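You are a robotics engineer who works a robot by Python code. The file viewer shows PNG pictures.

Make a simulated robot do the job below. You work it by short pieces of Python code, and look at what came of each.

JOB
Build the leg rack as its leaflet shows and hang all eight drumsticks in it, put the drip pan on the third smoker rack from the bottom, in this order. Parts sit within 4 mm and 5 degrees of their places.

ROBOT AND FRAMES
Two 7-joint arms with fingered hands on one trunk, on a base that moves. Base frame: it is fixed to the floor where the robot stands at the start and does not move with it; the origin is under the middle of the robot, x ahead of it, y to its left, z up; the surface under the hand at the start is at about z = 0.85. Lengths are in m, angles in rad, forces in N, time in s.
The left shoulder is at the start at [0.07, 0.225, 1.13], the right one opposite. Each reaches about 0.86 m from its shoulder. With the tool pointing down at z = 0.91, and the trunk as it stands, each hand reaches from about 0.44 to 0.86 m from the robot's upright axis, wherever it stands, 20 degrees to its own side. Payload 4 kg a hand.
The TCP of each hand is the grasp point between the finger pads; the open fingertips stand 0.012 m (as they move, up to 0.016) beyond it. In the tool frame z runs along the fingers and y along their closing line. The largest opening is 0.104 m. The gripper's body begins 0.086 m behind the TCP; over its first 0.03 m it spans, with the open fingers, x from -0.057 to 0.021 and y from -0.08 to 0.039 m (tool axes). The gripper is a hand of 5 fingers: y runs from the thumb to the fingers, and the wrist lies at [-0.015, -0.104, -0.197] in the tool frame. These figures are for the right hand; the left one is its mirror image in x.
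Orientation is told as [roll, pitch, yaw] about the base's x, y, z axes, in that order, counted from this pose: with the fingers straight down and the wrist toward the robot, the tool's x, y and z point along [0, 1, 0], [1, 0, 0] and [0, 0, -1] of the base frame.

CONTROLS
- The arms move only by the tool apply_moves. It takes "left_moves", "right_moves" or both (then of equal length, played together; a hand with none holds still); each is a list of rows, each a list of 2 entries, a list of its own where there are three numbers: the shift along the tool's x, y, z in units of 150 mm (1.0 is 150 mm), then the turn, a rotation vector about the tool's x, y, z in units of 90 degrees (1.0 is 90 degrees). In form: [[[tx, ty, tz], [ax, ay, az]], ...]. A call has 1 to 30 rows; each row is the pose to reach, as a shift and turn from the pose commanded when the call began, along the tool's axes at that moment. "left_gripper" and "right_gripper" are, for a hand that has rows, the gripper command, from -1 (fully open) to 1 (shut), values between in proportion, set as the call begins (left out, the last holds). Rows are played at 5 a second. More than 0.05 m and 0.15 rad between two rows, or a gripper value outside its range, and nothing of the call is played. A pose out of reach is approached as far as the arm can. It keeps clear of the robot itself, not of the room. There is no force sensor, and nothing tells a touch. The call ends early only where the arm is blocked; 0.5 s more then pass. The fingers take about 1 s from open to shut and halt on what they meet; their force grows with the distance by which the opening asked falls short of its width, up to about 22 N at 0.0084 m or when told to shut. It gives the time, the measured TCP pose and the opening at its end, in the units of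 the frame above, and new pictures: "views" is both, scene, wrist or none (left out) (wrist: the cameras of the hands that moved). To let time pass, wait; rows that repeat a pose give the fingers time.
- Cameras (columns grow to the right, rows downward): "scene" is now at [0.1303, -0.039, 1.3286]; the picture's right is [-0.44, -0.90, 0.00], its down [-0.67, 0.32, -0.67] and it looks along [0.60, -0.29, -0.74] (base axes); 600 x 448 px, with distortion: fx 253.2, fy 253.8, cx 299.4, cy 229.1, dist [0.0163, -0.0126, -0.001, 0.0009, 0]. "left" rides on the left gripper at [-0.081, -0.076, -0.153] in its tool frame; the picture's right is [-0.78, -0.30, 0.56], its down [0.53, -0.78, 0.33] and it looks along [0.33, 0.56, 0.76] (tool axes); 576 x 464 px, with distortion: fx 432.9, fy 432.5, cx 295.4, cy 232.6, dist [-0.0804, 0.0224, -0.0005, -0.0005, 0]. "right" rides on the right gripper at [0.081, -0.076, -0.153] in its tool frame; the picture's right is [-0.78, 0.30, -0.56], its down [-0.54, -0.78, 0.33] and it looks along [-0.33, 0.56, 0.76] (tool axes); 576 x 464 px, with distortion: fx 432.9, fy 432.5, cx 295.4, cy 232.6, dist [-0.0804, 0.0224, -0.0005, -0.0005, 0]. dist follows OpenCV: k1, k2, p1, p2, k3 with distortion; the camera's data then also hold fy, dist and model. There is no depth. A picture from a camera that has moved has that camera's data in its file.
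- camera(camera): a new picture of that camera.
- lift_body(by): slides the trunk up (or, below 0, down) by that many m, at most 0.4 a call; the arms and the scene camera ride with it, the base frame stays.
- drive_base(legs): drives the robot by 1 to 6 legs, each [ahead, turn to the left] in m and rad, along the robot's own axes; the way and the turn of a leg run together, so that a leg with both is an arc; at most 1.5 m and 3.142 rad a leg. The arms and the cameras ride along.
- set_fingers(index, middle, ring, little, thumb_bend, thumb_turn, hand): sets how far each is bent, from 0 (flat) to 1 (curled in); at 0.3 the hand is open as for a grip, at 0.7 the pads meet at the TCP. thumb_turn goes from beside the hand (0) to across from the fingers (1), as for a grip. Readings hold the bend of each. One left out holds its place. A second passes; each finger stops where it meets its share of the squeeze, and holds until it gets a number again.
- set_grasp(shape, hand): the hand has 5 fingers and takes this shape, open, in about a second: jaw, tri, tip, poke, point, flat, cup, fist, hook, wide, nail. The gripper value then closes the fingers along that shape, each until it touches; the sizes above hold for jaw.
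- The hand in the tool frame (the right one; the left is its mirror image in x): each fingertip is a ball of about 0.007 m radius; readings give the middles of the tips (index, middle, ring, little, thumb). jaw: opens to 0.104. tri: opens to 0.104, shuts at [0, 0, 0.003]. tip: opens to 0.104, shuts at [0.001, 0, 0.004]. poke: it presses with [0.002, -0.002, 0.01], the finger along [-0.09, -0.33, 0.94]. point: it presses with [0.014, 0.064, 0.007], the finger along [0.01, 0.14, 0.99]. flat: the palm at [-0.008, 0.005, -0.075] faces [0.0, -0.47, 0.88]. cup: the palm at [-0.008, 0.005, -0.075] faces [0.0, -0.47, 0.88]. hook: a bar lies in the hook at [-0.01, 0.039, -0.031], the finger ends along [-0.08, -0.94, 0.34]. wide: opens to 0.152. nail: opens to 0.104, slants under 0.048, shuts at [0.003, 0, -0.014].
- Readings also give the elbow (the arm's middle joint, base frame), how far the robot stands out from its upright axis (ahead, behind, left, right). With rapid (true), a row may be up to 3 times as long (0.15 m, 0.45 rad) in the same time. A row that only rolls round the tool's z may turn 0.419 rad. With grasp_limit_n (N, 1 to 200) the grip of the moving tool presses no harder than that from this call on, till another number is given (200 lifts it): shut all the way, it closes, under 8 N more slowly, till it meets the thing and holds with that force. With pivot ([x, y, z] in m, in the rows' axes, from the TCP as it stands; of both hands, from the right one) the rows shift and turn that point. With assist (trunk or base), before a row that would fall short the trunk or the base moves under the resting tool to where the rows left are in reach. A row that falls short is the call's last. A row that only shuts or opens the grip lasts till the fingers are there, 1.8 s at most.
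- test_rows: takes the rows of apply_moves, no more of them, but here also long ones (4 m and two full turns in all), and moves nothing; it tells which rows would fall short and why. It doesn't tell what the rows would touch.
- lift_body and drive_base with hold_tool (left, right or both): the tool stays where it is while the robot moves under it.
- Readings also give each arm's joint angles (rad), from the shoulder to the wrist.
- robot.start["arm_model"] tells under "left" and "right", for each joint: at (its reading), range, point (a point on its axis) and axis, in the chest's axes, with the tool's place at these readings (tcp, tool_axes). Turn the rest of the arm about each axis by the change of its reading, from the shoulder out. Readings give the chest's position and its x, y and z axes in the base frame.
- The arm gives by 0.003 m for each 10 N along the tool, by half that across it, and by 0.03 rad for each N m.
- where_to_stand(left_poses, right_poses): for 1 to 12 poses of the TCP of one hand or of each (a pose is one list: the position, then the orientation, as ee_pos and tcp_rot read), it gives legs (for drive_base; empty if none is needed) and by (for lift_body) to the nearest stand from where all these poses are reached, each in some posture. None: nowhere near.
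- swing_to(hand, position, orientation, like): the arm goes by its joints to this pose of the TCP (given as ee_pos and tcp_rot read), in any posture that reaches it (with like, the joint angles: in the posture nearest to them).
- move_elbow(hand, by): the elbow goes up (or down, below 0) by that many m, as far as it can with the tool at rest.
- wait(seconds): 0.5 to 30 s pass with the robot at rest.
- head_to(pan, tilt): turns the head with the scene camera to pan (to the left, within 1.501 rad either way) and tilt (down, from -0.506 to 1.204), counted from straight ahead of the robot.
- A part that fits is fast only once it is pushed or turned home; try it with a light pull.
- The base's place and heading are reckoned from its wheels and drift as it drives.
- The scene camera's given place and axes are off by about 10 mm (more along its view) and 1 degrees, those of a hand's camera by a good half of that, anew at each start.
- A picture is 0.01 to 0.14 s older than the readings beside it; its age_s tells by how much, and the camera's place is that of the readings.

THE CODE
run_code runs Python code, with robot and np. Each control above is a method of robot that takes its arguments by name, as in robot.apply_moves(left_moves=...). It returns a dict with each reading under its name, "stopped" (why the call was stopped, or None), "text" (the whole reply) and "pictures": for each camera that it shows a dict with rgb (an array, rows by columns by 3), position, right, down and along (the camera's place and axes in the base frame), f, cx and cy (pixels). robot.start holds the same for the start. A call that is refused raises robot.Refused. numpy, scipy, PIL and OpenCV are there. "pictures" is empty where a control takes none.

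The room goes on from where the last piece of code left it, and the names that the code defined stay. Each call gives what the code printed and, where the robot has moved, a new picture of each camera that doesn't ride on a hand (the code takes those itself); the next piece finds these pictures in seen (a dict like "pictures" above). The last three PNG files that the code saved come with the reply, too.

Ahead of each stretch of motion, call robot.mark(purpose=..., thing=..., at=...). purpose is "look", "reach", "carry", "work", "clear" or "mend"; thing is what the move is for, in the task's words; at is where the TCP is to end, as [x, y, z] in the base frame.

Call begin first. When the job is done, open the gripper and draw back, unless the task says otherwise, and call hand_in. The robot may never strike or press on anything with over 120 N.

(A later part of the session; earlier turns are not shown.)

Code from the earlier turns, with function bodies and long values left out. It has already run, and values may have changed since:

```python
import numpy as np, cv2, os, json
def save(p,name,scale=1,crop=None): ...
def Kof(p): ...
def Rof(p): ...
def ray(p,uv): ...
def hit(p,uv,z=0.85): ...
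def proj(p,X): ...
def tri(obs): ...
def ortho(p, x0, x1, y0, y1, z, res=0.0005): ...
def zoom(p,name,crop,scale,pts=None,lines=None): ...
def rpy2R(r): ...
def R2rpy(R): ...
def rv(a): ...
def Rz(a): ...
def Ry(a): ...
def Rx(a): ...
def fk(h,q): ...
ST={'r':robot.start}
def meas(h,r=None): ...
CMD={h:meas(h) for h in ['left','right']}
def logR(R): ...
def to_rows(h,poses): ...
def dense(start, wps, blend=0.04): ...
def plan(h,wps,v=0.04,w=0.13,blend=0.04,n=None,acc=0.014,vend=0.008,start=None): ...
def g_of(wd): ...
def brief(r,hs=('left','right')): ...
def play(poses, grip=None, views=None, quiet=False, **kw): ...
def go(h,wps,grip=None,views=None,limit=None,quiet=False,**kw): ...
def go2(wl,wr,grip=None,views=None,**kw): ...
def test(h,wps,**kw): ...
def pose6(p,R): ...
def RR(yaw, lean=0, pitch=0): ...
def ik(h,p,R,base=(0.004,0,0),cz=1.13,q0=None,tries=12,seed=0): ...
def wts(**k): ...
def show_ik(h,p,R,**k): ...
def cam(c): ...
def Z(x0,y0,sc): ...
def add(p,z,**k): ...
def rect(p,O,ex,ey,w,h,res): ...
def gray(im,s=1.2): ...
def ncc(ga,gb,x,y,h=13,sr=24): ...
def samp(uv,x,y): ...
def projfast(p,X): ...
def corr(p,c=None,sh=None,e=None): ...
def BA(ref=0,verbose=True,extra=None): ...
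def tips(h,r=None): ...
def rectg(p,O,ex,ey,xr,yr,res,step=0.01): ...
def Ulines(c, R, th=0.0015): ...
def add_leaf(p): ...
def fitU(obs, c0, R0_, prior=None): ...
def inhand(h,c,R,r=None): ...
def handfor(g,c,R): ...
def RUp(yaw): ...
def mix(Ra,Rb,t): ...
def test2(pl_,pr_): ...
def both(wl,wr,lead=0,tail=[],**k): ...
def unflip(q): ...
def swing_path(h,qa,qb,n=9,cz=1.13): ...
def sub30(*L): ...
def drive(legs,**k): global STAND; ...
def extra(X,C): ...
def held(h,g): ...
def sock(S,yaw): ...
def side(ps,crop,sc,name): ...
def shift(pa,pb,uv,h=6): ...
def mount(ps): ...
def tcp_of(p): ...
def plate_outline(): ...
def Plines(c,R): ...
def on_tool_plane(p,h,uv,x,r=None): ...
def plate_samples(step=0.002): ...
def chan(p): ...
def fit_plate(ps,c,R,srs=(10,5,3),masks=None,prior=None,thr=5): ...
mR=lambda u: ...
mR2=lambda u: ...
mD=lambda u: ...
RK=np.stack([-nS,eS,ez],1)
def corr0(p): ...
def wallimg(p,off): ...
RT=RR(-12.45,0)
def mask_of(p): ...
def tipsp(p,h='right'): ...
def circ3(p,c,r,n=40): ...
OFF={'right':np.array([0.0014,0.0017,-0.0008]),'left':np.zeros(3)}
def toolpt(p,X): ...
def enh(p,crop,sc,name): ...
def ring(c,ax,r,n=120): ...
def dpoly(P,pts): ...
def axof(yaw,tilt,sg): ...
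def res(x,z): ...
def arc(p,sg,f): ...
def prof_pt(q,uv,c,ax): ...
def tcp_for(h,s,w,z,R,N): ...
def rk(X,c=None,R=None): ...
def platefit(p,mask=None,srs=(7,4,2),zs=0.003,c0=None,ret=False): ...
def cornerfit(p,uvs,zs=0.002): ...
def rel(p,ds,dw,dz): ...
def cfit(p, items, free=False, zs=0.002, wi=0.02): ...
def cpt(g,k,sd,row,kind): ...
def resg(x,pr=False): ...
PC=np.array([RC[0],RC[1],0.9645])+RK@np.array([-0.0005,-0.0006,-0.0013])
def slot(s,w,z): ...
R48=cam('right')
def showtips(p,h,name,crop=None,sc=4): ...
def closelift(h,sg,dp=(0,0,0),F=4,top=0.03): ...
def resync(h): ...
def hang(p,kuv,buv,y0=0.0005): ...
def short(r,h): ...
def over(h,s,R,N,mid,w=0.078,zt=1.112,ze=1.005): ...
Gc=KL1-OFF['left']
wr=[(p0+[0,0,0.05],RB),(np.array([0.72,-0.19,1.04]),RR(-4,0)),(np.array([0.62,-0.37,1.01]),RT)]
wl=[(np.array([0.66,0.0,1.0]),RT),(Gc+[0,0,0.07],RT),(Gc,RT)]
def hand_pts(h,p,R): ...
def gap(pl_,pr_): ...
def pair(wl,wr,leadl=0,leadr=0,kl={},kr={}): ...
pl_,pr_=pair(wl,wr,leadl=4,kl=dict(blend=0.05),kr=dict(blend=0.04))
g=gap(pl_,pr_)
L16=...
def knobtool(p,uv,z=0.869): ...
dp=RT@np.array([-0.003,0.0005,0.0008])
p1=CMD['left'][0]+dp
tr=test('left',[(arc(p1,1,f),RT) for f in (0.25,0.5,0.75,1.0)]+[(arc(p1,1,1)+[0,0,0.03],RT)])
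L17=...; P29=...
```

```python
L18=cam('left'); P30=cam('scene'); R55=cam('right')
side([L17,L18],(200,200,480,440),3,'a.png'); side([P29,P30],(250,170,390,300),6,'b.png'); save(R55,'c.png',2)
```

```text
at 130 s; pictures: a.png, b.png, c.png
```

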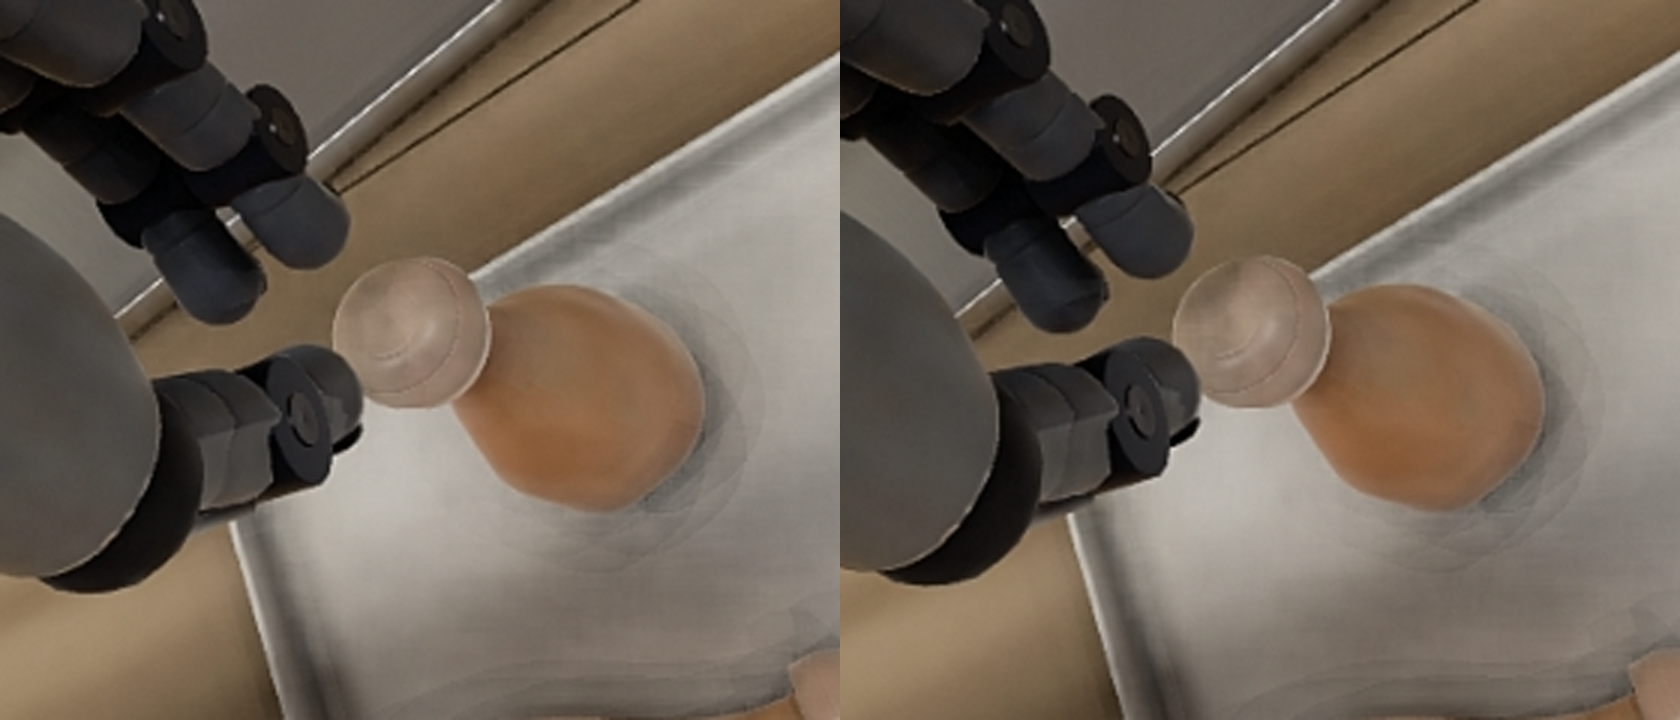

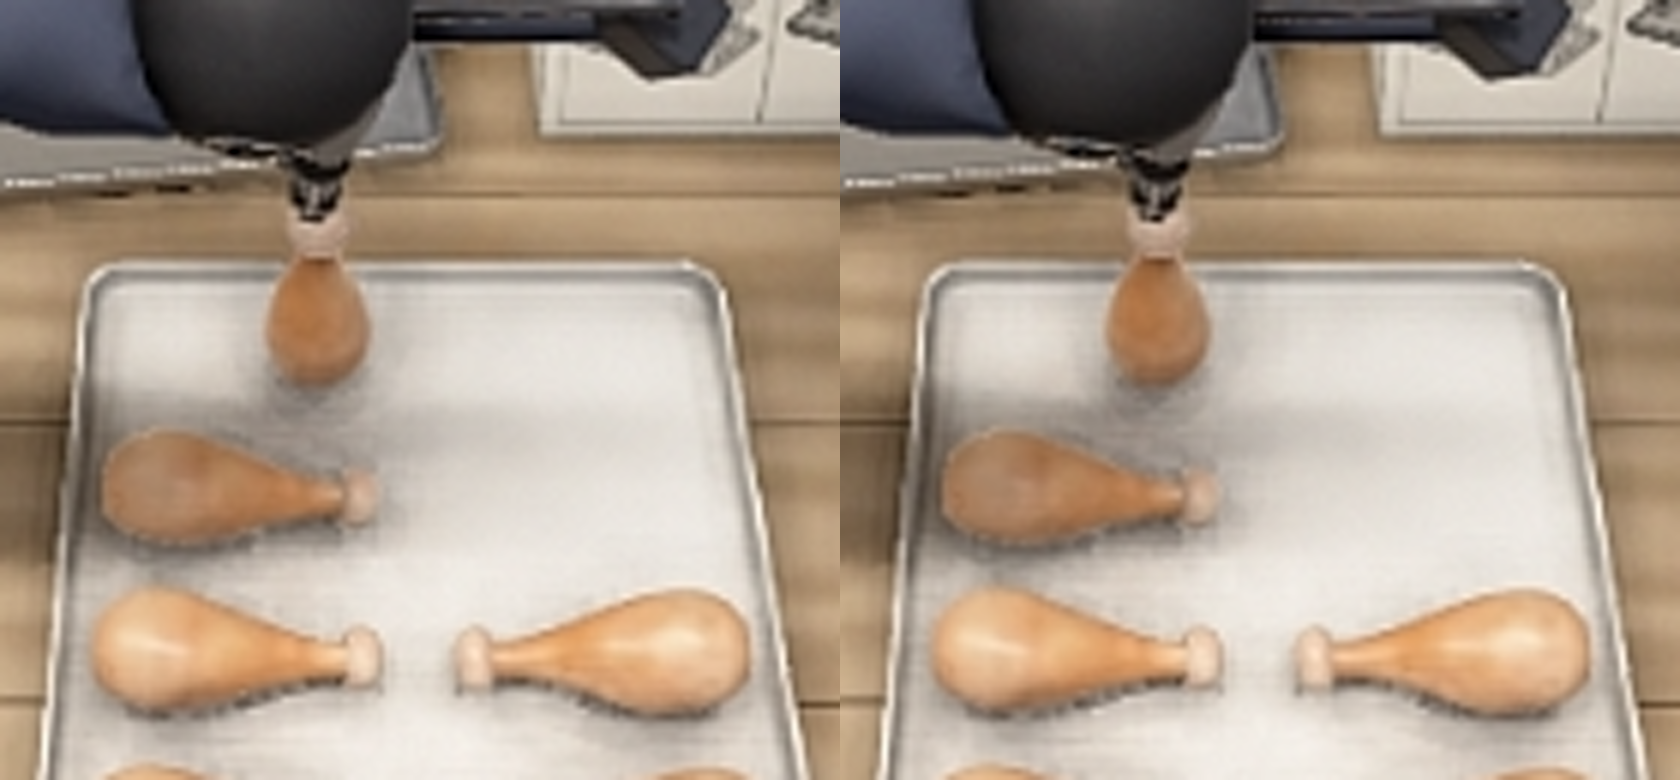

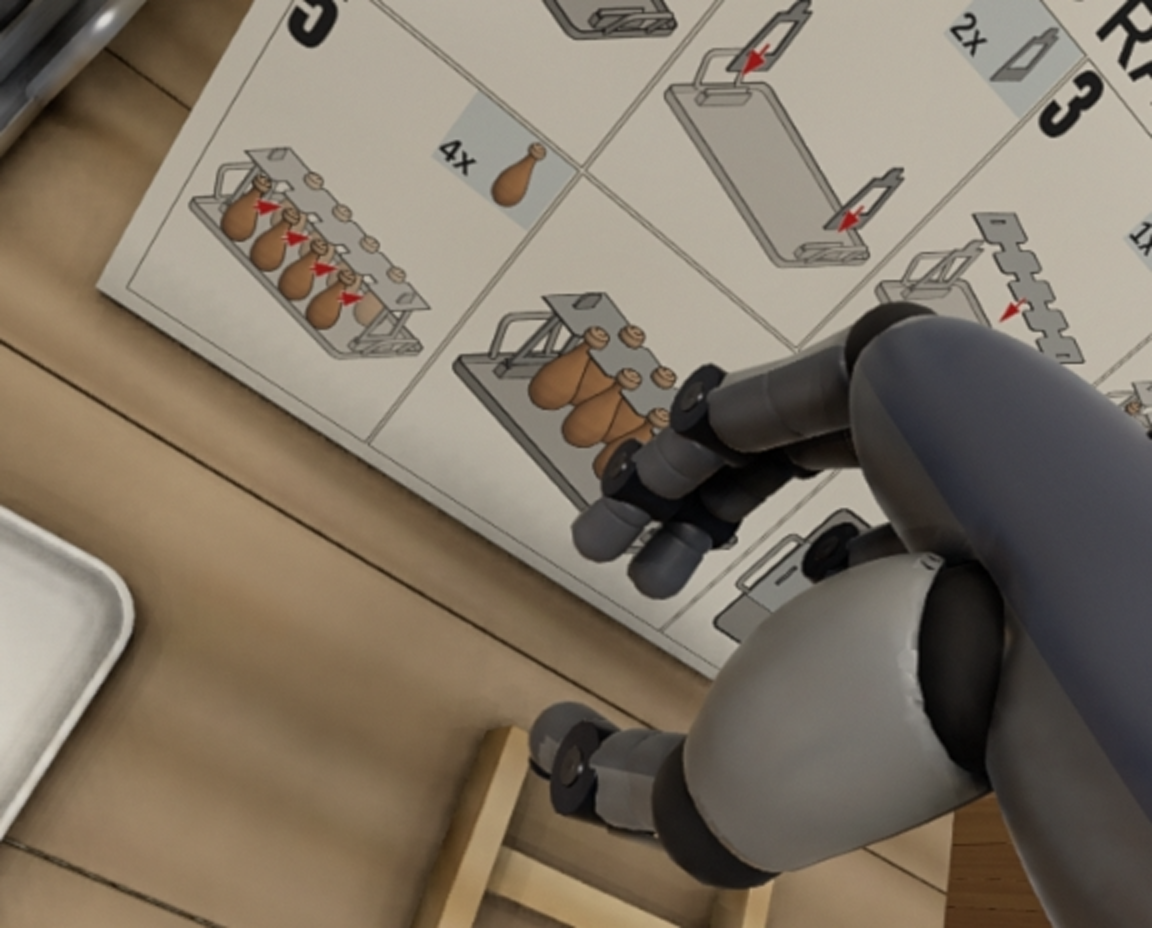

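```python
ka=Z(200,200,3)(412,332.5); kb=Z(250,170,6)(320,234)
X,e=tri([(corr0(L18),ka),(corr0(P30),kb)]); print(X,e,toolpt(L18,X))
for z in (0.960,0.965,0.970): k=knobtool(L18,ka,z); print('  dia',2*25.6/433*np.linalg.norm(hit(corr0(L18),ka,z)-corr0(L18)['position']))
Xb,e=tri([(corr0(L18),Z(200,200,3)(590,398)),(corr0(P30),Z(250,170,6)(318,333))]); print('body',Xb,e)
```

```text
[ 0.636  -0.0951  0.9548] [array([2.1, 1.2]), array([-0.2, -0.5])] [-0.0007  0.0081  0.0509]
knob [ 0.6346 -0.0962  0.96  ] tool [-2.   7.1 45.7] tcp [ 0.6282 -0.0928  1.0057]
  dia 0.027632630529793815
knob [ 0.6321 -0.0978  0.965 ] tool [-4.1  4.9 40.7] tcp [ 0.6282 -0.0928  1.0057]
  dia 0.026940950109883992
knob [ 0.6295 -0.0993  0.97  ] tool [-6.2  2.7 35.7] tcp [ 0.6282 -0.0928  1.0057]
  dia 0.026249269689974163
body [ 0.6361 -0.0956  0.8749] [array([-0.4, -0.1]), array([0.1, 0.1])]
at 130 s; pictures: none, as the robot has not moved
```

```python
Gm=np.array([0.6349,-0.096,0.9595]); Gc=Gm-np.array([0.001,0.0033,0.0018])
robot.mark(purpose='mend',thing='drumstick',at=[float(x) for x in Gm])
p0=CMD['left'][0]
ps=[(p0*0.5+0.5*np.array([Gc[0],Gc[1],p0[2]]),RT),(np.array([Gc[0],Gc[1],p0[2]-0.003]),RT)]
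ps+=plan('left',[(Gc,RT)],v=0.012,start=ps[-1])
r=play({'left':ps},{'left':g_of(0.042)},grasp_limit_n=9)
L19=cam('left'); P31=cam('scene'); print(r['left_fingertips'])
showtips(L19,'left','a.png',(200,220,400,400),5); zoom(corr0(P31),'b.png',(270,170,340,250),10,pts=tipsp(L19,'left')[[0,1,4]])
```

```text
t 132.0 stopped None chest [0.1711, 0.0006, 1.2846] base [0.1735, -0.0026, -0.003]
  left [ 0.6354 -0.0967  0.959 ] err mm [1.5 2.6 1.3] deg [0.1 0.2 0.3] w 0.0393 q [1.428, 0.106, -1.833, 1.803, 0.703, -1.361, 1.677] elbow [0.5675, 0.2379, 1.2335]
[[-0.0088, 0.0277, 0.0041], [0.0076, 0.0278, 0.0041], [0.0246, -0.0066, -0.0558], [0.0358, -0.0077, -0.0622], [0.0, -0.0285, 0.0031]]
at 132 s; pictures: scene, a.png, b.png
```

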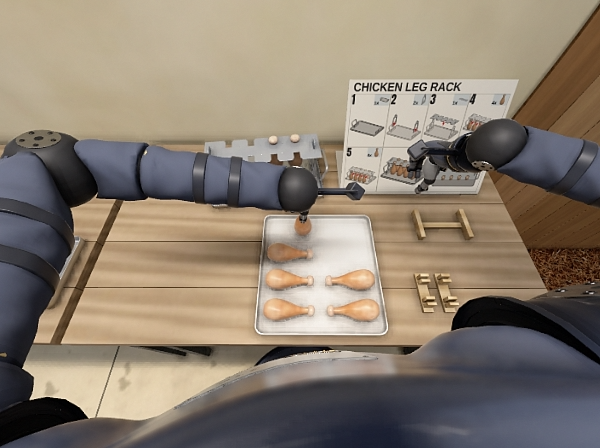

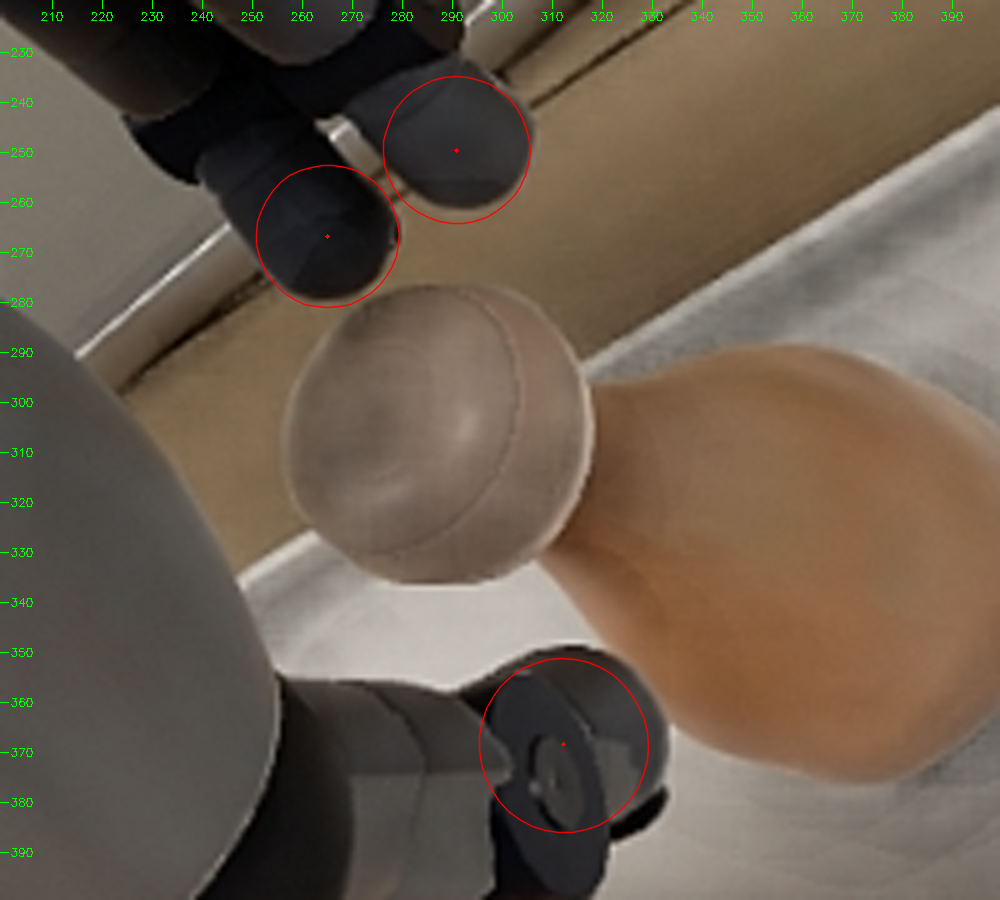

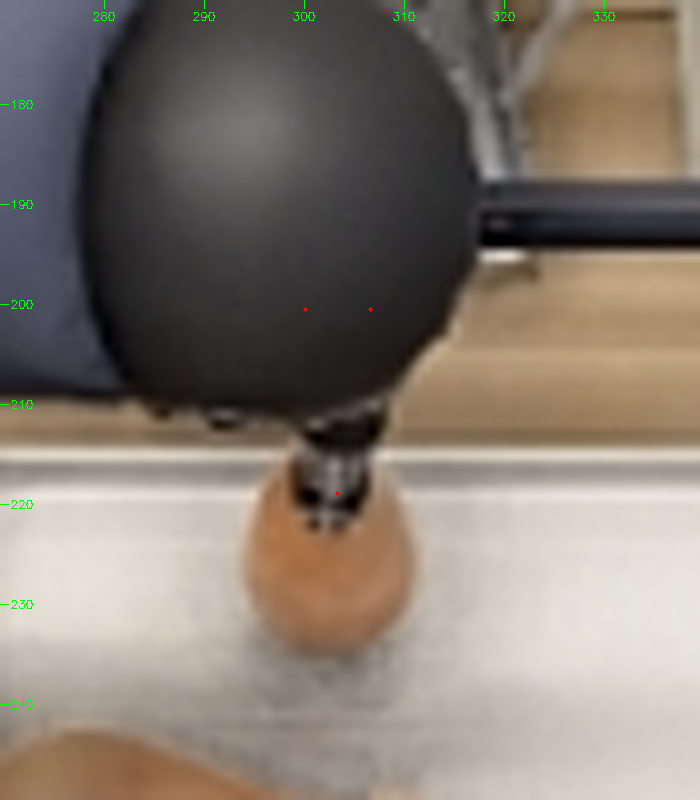

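```python
k2=Z(200,220,5)(440,434)
X,e=tri([(corr0(L18),ka),(corr0(L19),k2)]); print(X,e,toolpt(L19,X))
for z in (0.958,0.961,0.964): k=knobtool(L19,k2,z)
print(knobtool(R48,Z(190,220,4)(462,394)))
```

```text
[ 0.6321 -0.0982  0.9655] [array([ 0. , -0.9]), array([-0.1,  1. ])] [-0.0025 -0.0027 -0.0053]
knob [ 0.6372 -0.0952  0.958 ] tool [1.5 1.7 2.2] tcp [ 0.6353 -0.0963  0.9602]
knob [ 0.6353 -0.0965  0.961 ] tool [-0.2  0.1 -0.8] tcp [ 0.6353 -0.0963  0.9602]
knob [ 0.6334 -0.0978  0.964 ] tool [-1.9 -1.5 -3.8] tcp [ 0.6353 -0.0963  0.9602]
knob [ 0.5419 -0.1407  0.869 ] tool [ 0.8 -1.4 -2. ] tcp [ 0.5431 -0.1418  0.867 ]
[ 0.0008 -0.0014 -0.002 ]
at 132 s; pictures: none, as the robot has not moved
```

```python
def grip(h,g,F):
    r=robot.apply_moves(**{h+'_moves':[[[0,0,0],[0,0,0]]],h+'_gripper':g},grasp_limit_n=F); ST['r']=r
    print('t',r['time_s'],'w',r[h+'_gripper_width'],[r[h+'_fingertips'][i] for i in (0,1,4)]); return r
r=grip('left',1.0,5)
L20=cam('left'); showtips(L20,'left','a.png',(200,220,400,400),5)
```

```text
t 133.5 w 0.0176 [[-0.009, 0.0138, 0.0046], [0.0083, 0.015, 0.0039], [0.0002, -0.0193, 0.0021]]
at 133 s; pictures: scene, a.png
```

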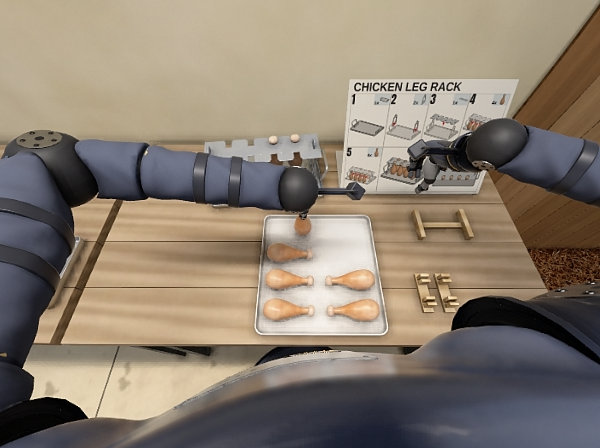

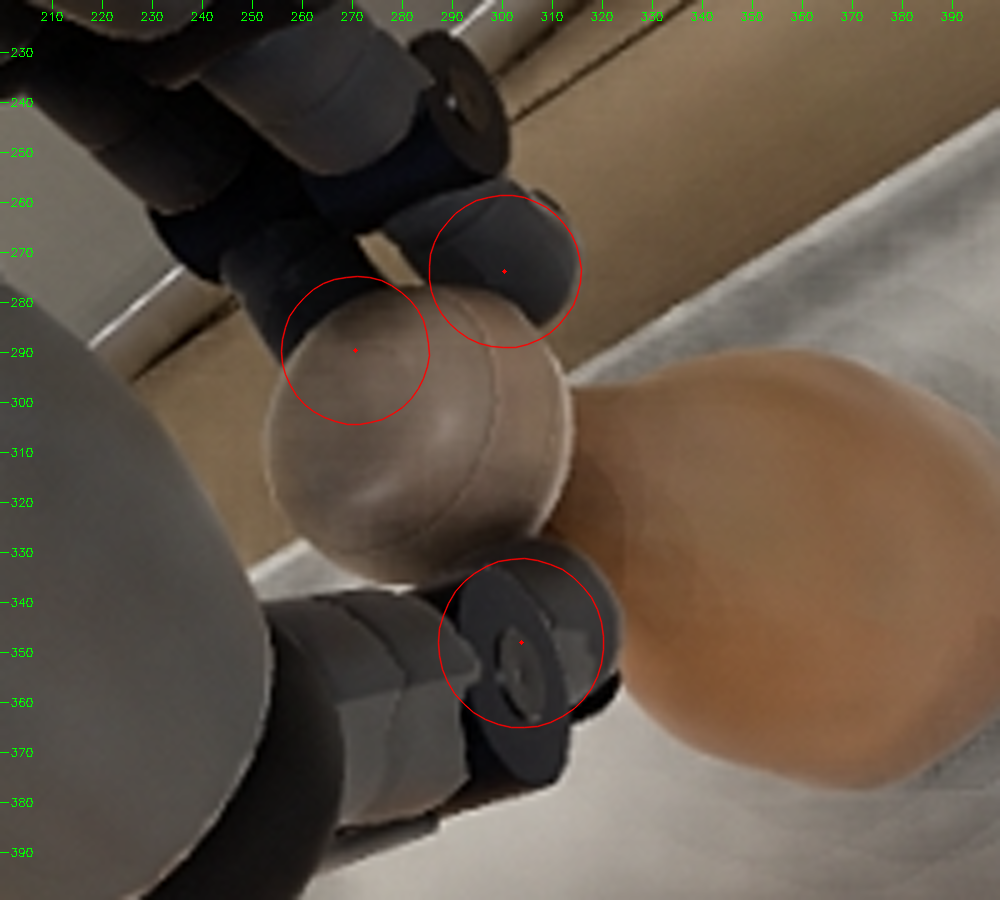

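```python
RL=RR(-8,0); N3=np.array([0.0,-0.001,0]); s0=-0.032; OFF['left']=np.array([0.0018,0.0028,0.001])
p0=CMD['left'][0]
wps=over('left',s0,RL,N3,[(p0+[0.003,0.001,0.05],RT),(np.array([0.71,-0.07,1.10]),mix(RT,RL,0.5))],w=0.082,zt=1.108)
tr=test('left',wps,v=0.03,blend=0.04)
if 'every row' in tr['text']:
    robot.mark(purpose='carry',thing='drumstick',at=[float(x) for x in slot(-0.032,0.028,0.976)])
    r=go('left',wps,v=0.03,blend=0.04,limit=4)
    L21=cam('left'); P32=cam('scene'); print(r['left_fingertips'],short(r,'left'))
    zoom(corr0(L21),'a.png',(196,100,576,464),3,lines=Plines(PC,RK))
    zoom(corr0(P32),'b.png',(190,90,340,220),6)
```

```text
left 19 rows: every row is in reach
left fingertips at the last pose, as now bent (base frame): [[0.956, -0.013, 1.001], [0.961, 0.004, 1.002], [0.94, 0.024, 1.065], [0.941, 0.035, 1.071], [0.925, 0.0, 1.003]]
t 137.8 stopped None chest [0.172, -0.0008, 1.288] base [0.1735, -0.0026, -0.003]
  left [ 0.9437 -0.0019  1.0034] err mm [ 1.2  3.2 -0.6] deg [-0.  -0.2  0.2] w 0.0157 q [1.414, -0.129, -1.497, 0.382, 1.129, -0.866, 0.501] elbow [0.5629, 0.1602, 1.236]
[[-0.0095, 0.0129, 0.0046], [0.0083, 0.015, 0.0039], [0.0251, -0.0061, -0.0631], [0.037, -0.0056, -0.068], [0.0002, -0.0193, 0.0021]] False
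at 138 s; pictures: scene, a.png, b.png
```

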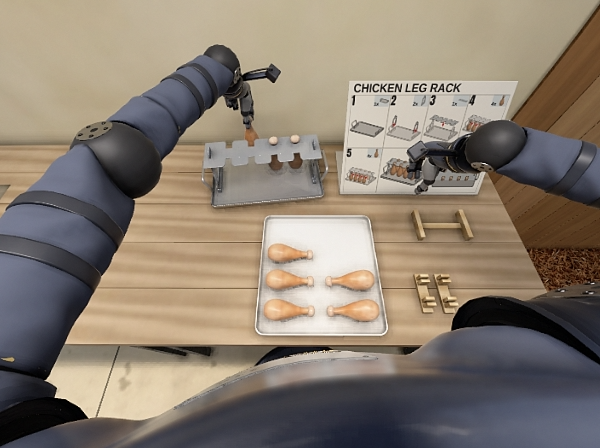

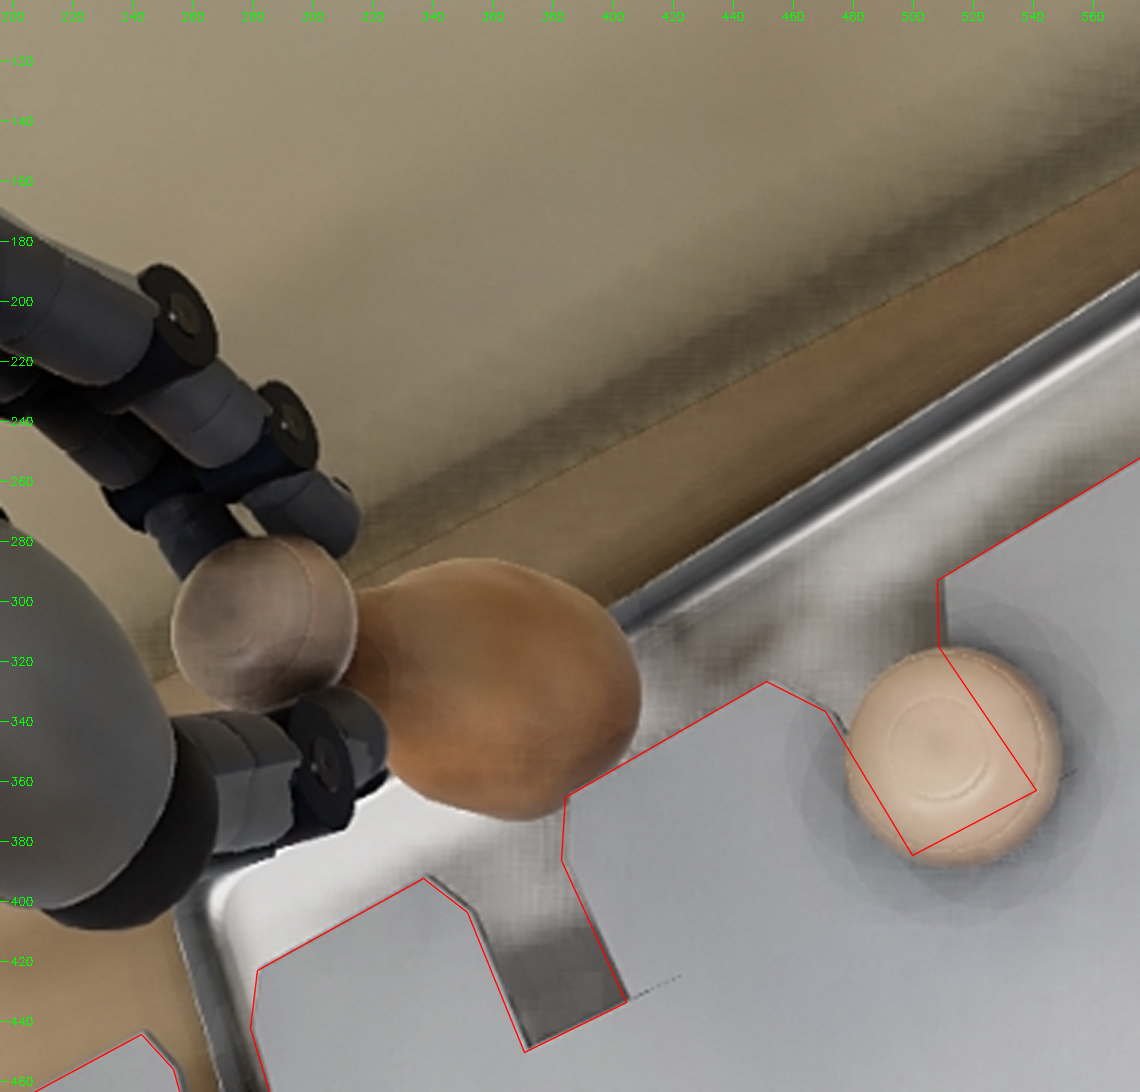

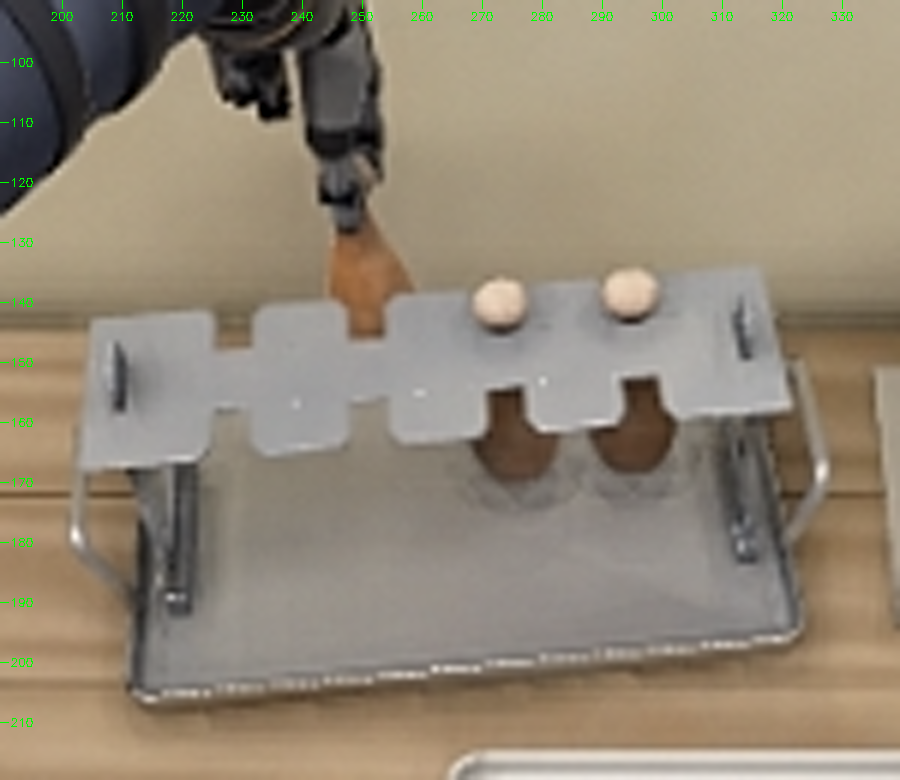

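```python
zq=Z(196,100,3)
q,cP,RP=cornerfit(L21,[zq(*p) for p in [(426,877),(471,911),(528,1050),(628,1001),(769,683),(829,712),(942,580),(143,1033),(568,797)]])
K,u,N3=hang(L21,zq(265,623),zq(510,692),y0=-0.0015)
t,R=tcp_of(L21); print('tcp',rk(t,cP,RP),'tips',[rk(x,cP,RP) for x in tipsp(L21,'left')[[0,1,4]]],'neck',rk(t+R@N3,cP,RP),'knob',rk(t+R@K,cP,RP))
print('first knob',rk(hit(q,zq(954,757),cP[2]+0.0065),cP,RP))
```

```text
shift [ 0.2 -0.2 -0.4] yaw -0.14 rms 0.25
knob [-0.7 -1.5 -4.8] body [-3.3 -1.1 71.1] tilt x,y [-2.   0.3] neck [-1.3 -1.4 12.7]
tcp [-33.   81.4  41.5] tips [array([-23.,  94.,  37.]), array([-40.7,  96.8,  37.7]), array([-34. ,  62.2,  39.3])] neck [-31.8  80.1  28.8] knob [-32.4  79.9  46.3]
first knob [34.7 27.6  6.5]
at 138 s; pictures: none, as the robot has not moved
```

```python
def insert(h,R,ds,dw1,dw,dz,F=3.5):
    pA=CMD[h][0].copy(); Pa=cam('scene')
    r=go(h,[(rel(pA,ds,dw1,dz),R),(rel(pA,ds,dw,dz),R)],v=0.011,blend=0.01,vend=0.005,limit=F)
    p=cam(h); Pb=cam('scene'); print([r[h+'_fingertips'][i] for i in (0,1,4)],short(r,h))
    return p,Pa,Pb
L22,Pa,Pb=insert('left',RL,0.0,-0.018,-0.052,-0.0285)
print([shift(Pa,Pb,uv) for uv in ((205,167),(321,158),(212,205),(322,195))])
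t,R=tcp_of(L22); n=rk(t+R@N3,cP,RP); print('neck',n)
zoom(corr0(L22),'a.png',(180,180,460,464),4,lines=Plines(cP,RP))
if n[1]<30.5:
    robot.mark(purpose='clear',thing='drumstick',at=[float(x) for x in CMD['left'][0]+[0,0,0.04]])
    r=grip('left',g_of(0.033),5); L23=cam('left')
    zoom(corr0(L23),'b.png',(180,180,460,464),4,lines=Plines(cP,RP))
```

```text
t 139.7 stopped None chest [0.172, -0.0003, 1.2832] base [0.1735, -0.0026, -0.003]
  left [0.8917 0.0036 0.9769] err mm [1.  3.8 1.4] deg [ 0.2 -0.1  0.1] w 0.017 q [1.424, 0.115, -1.679, 0.927, 1.026, -0.922, 0.899] elbow [0.5673, 0.2423, 1.2346]
[[-0.0086, 0.0136, 0.0048], [0.0083, 0.015, 0.0039], [0.0002, -0.0193, 0.0021]] False
[array([-1.21, -1.01]), array([-0.19, -1.01]), array([-0.49, -0.82]), array([ 0.14, -0.87])]
neck [-32.7  28.7   1.5]
t 141.3 w 0.0328 [[-0.0073, 0.0245, 0.004], [0.0081, 0.0242, 0.0051], [0.0016, -0.0252, 0.0027]]
at 141 s; pictures: scene, a.png, b.png
```

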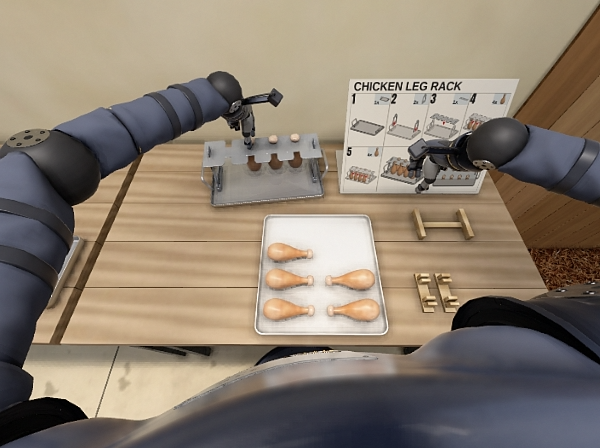

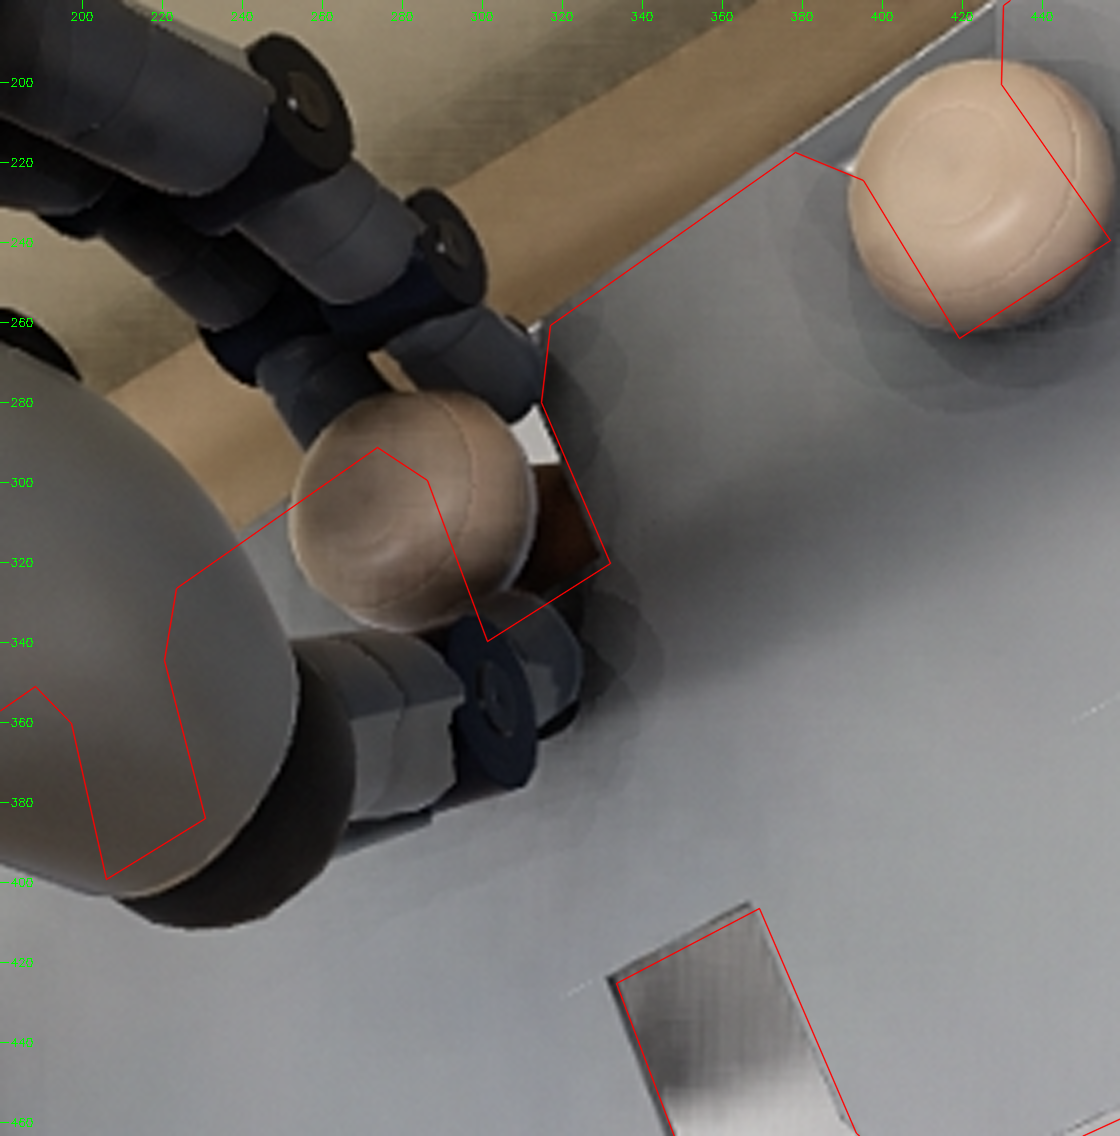

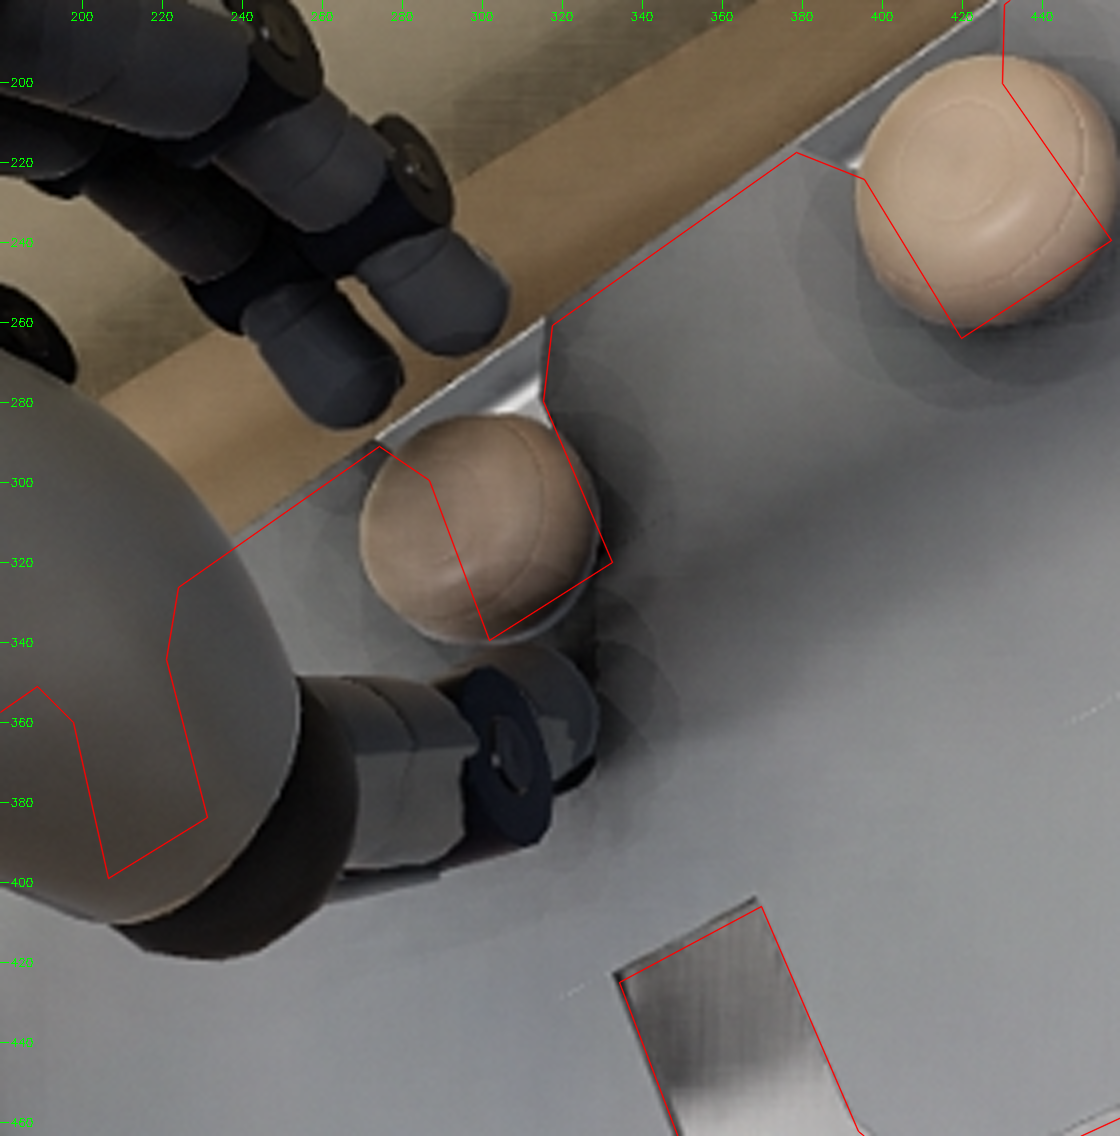

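```python
zq=Z(180,180,4)
q,c_,R_=cornerfit(L23,[zq(*p) for p in [(612,972),(755,898),(550,320),(797,149),(377,441)]])
print(rk(hit(q,zq(480,529),c_[2]+0.0065),c_,R_))
Gc=np.array([0.554,-0.0996,0.867]); p0=CMD['left'][0]
wps=[(p0+[0,0,0.045],RL),(np.array([0.74,-0.04,1.02]),mix(RL,RT,0.5)),(Gc+[0,0,0.075],RT),(Gc,RT)]
tr=test('left',wps+[(arc(Gc,1,1),RT),(arc(Gc,1,1)+[0.02,0,0.03],RT)],blend=0.04)
if 'every row' in tr['text']:
    robot.mark(purpose='reach',thing='drumstick',at=[float(x) for x in Gc])
    r=go('left',wps,v=0.04,blend=0.04,grip=g_of(0.037))
    L24=cam('left'); showtips(L24,'left','a.png'); print(r['left_fingertips'])
```

```text
shift [-0.1  0.7 -0.9] yaw -0.49 rms 0.27
[-33.7  28.3   6.5]
left 18 rows: every row is in reach
left fingertips at the last pose, as now bent (base frame): [[0.601, -0.091, 0.999], [0.605, -0.074, 0.999], [0.579, -0.052, 1.06], [0.579, -0.041, 1.066], [0.555, -0.071, 1.0]]
t 144.8 stopped None chest [0.1724, 0.0002, 1.2837] base [0.1735, -0.0026, -0.003]
  left [ 0.5533 -0.0993  0.868 ] err mm [-0.7  0.3  1. ] deg [-0.1 -0.4 -0. ] w 0.0361 q [1.211, 0.04, -1.984, 1.848, 0.443, -1.447, 1.873] elbow [0.5474, 0.2176, 1.1617]
[[-0.009, 0.0261, 0.0035], [0.0086, 0.0263, 0.0032], [0.0245, -0.0074, -0.056], [0.0364, -0.0095, -0.0623], [0.0009, -0.0274, 0.0029]]
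at 145 s; pictures: scene, a.png
```

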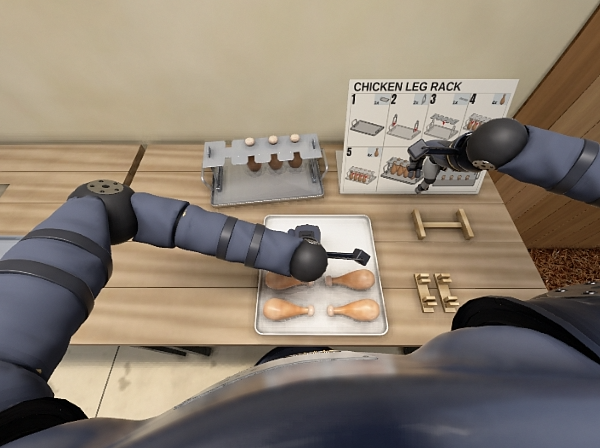

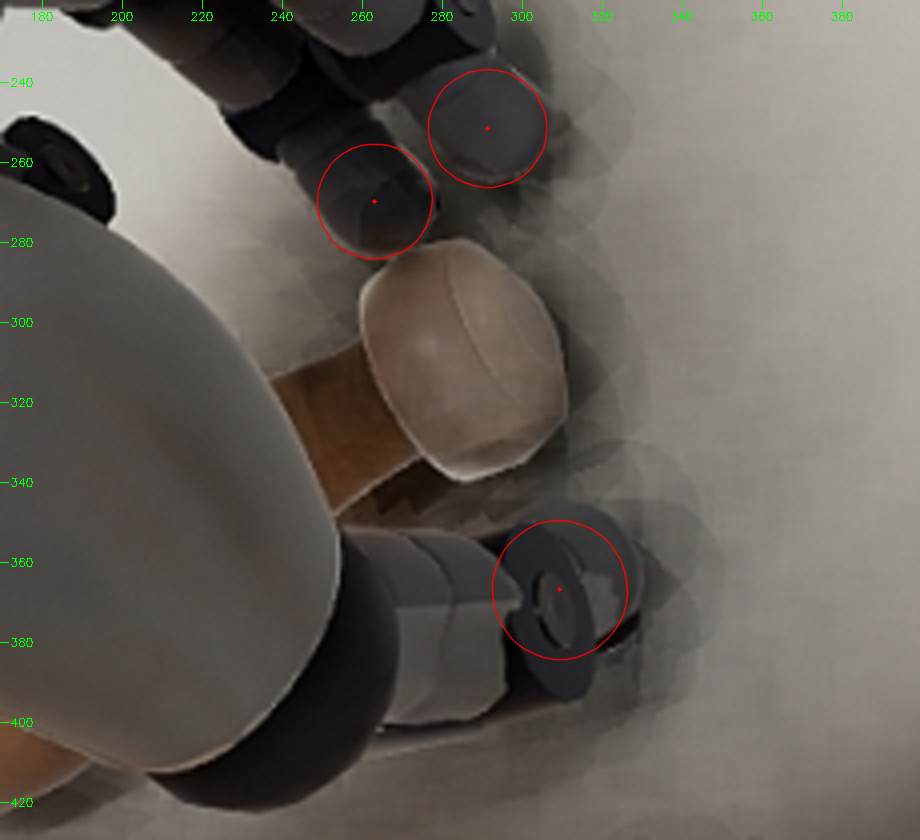

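```python
k=knobtool(L24,Z(170,220,4)(463,360))
def pick(h,sg,F=5,fwd=0.02,top=0.03):
    r=grip(h,1.0,F); w=r[h+'_gripper_width']; p1,R=CMD[h]
    if not 0.016<w<0.0245: print('check grip'); return r
    return go(h,[(arc(p1,sg,f),R) for f in (0.25,0.5,0.75,1.0)]+[(arc(p1,sg,1)+[fwd,0,top],R)],v=0.015,vend=0.015)
robot.mark(purpose='carry',thing='drumstick',at=[float(x) for x in slot(-0.096,0.025,0.976)])
r=pick('left',1)
L25=cam('left'); print(r['left_fingertips'],short(r,0))
showtips(L25,'left','a.png',(200,220,420,400),5)
```

```text
knob [ 0.5545 -0.0971  0.869 ] tool [ 1.5 -0.5 -0.5] tcp [ 0.5547 -0.0987  0.8685]
t 145.9 w 0.0205 [[-0.0088, 0.0125, 0.0036], [0.01, 0.0181, 0.0042], [0.0004, -0.021, 0.0026]]
t 148.4 stopped None chest [0.1712, -0.0011, 1.2827] base [0.1735, -0.0026, -0.003]
  left [ 0.5787 -0.079   1.0054] err mm [0.4 1.1 3.4] deg [-0.1 -0.4 -0. ] w 0.0 q [1.457, 0.147, -1.745, 2.056, 0.738, -1.566, 1.752] elbow [0.5685, 0.2531, 1.2405]
[[-0.0077, 0.0031, 0.0049], [0.0093, 0.0078, 0.0038], [0.0252, -0.0061, -0.0553], [0.0364, -0.0095, -0.0623], [0.0002, -0.0093, 0.003]] False
at 148 s; pictures: scene, a.png
```

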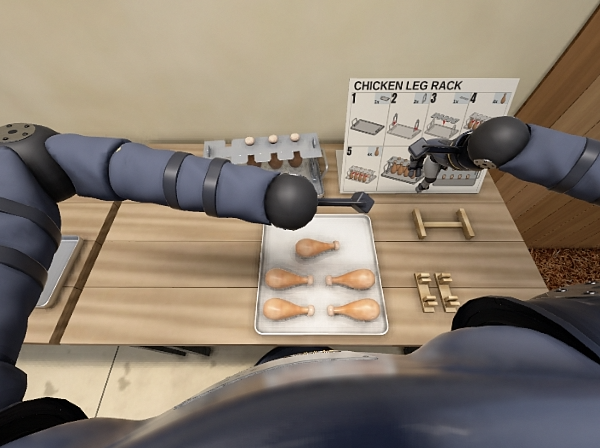

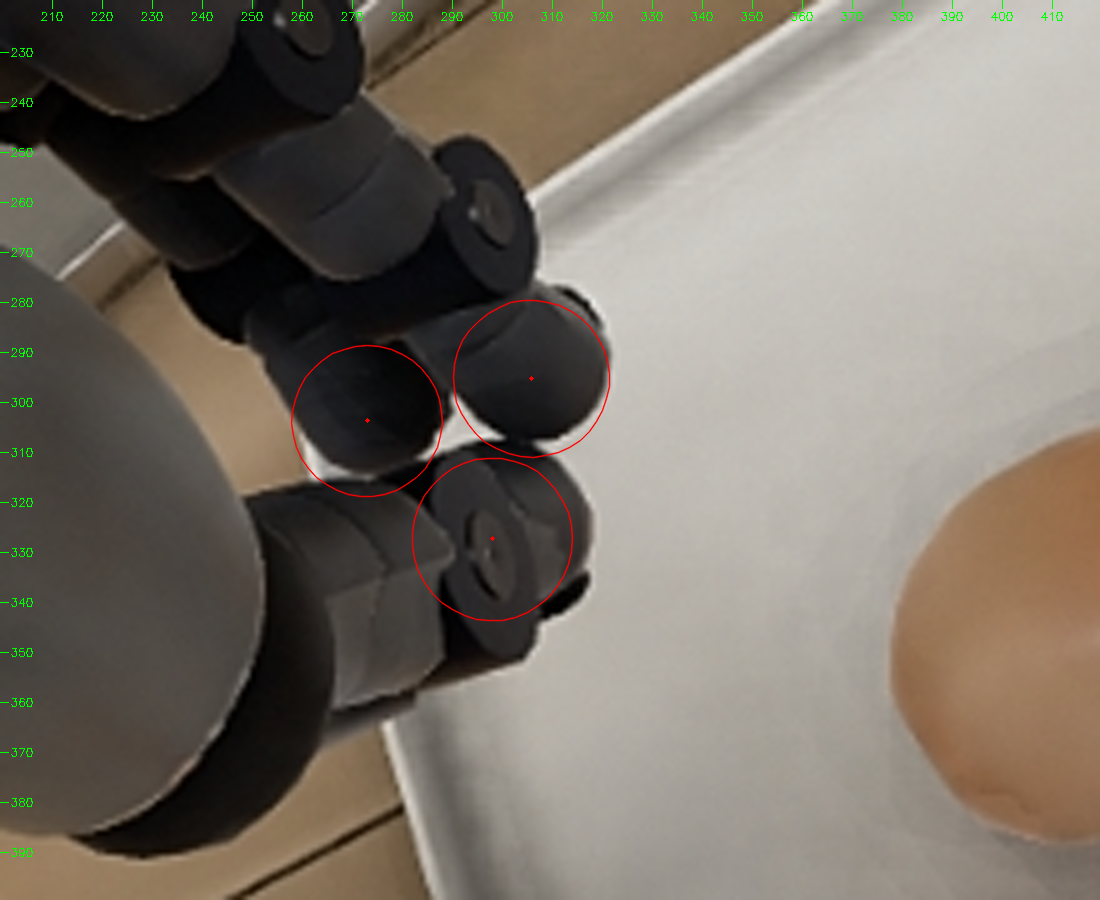

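```python
P33=cam('scene'); L26=cam('left'); R56=cam('right')
zoom(corr0(P33),'a.png',(255,205,395,335),8); save(L26,'b.png',2)
```

```text
at 148 s; pictures: a.png, b.png
```

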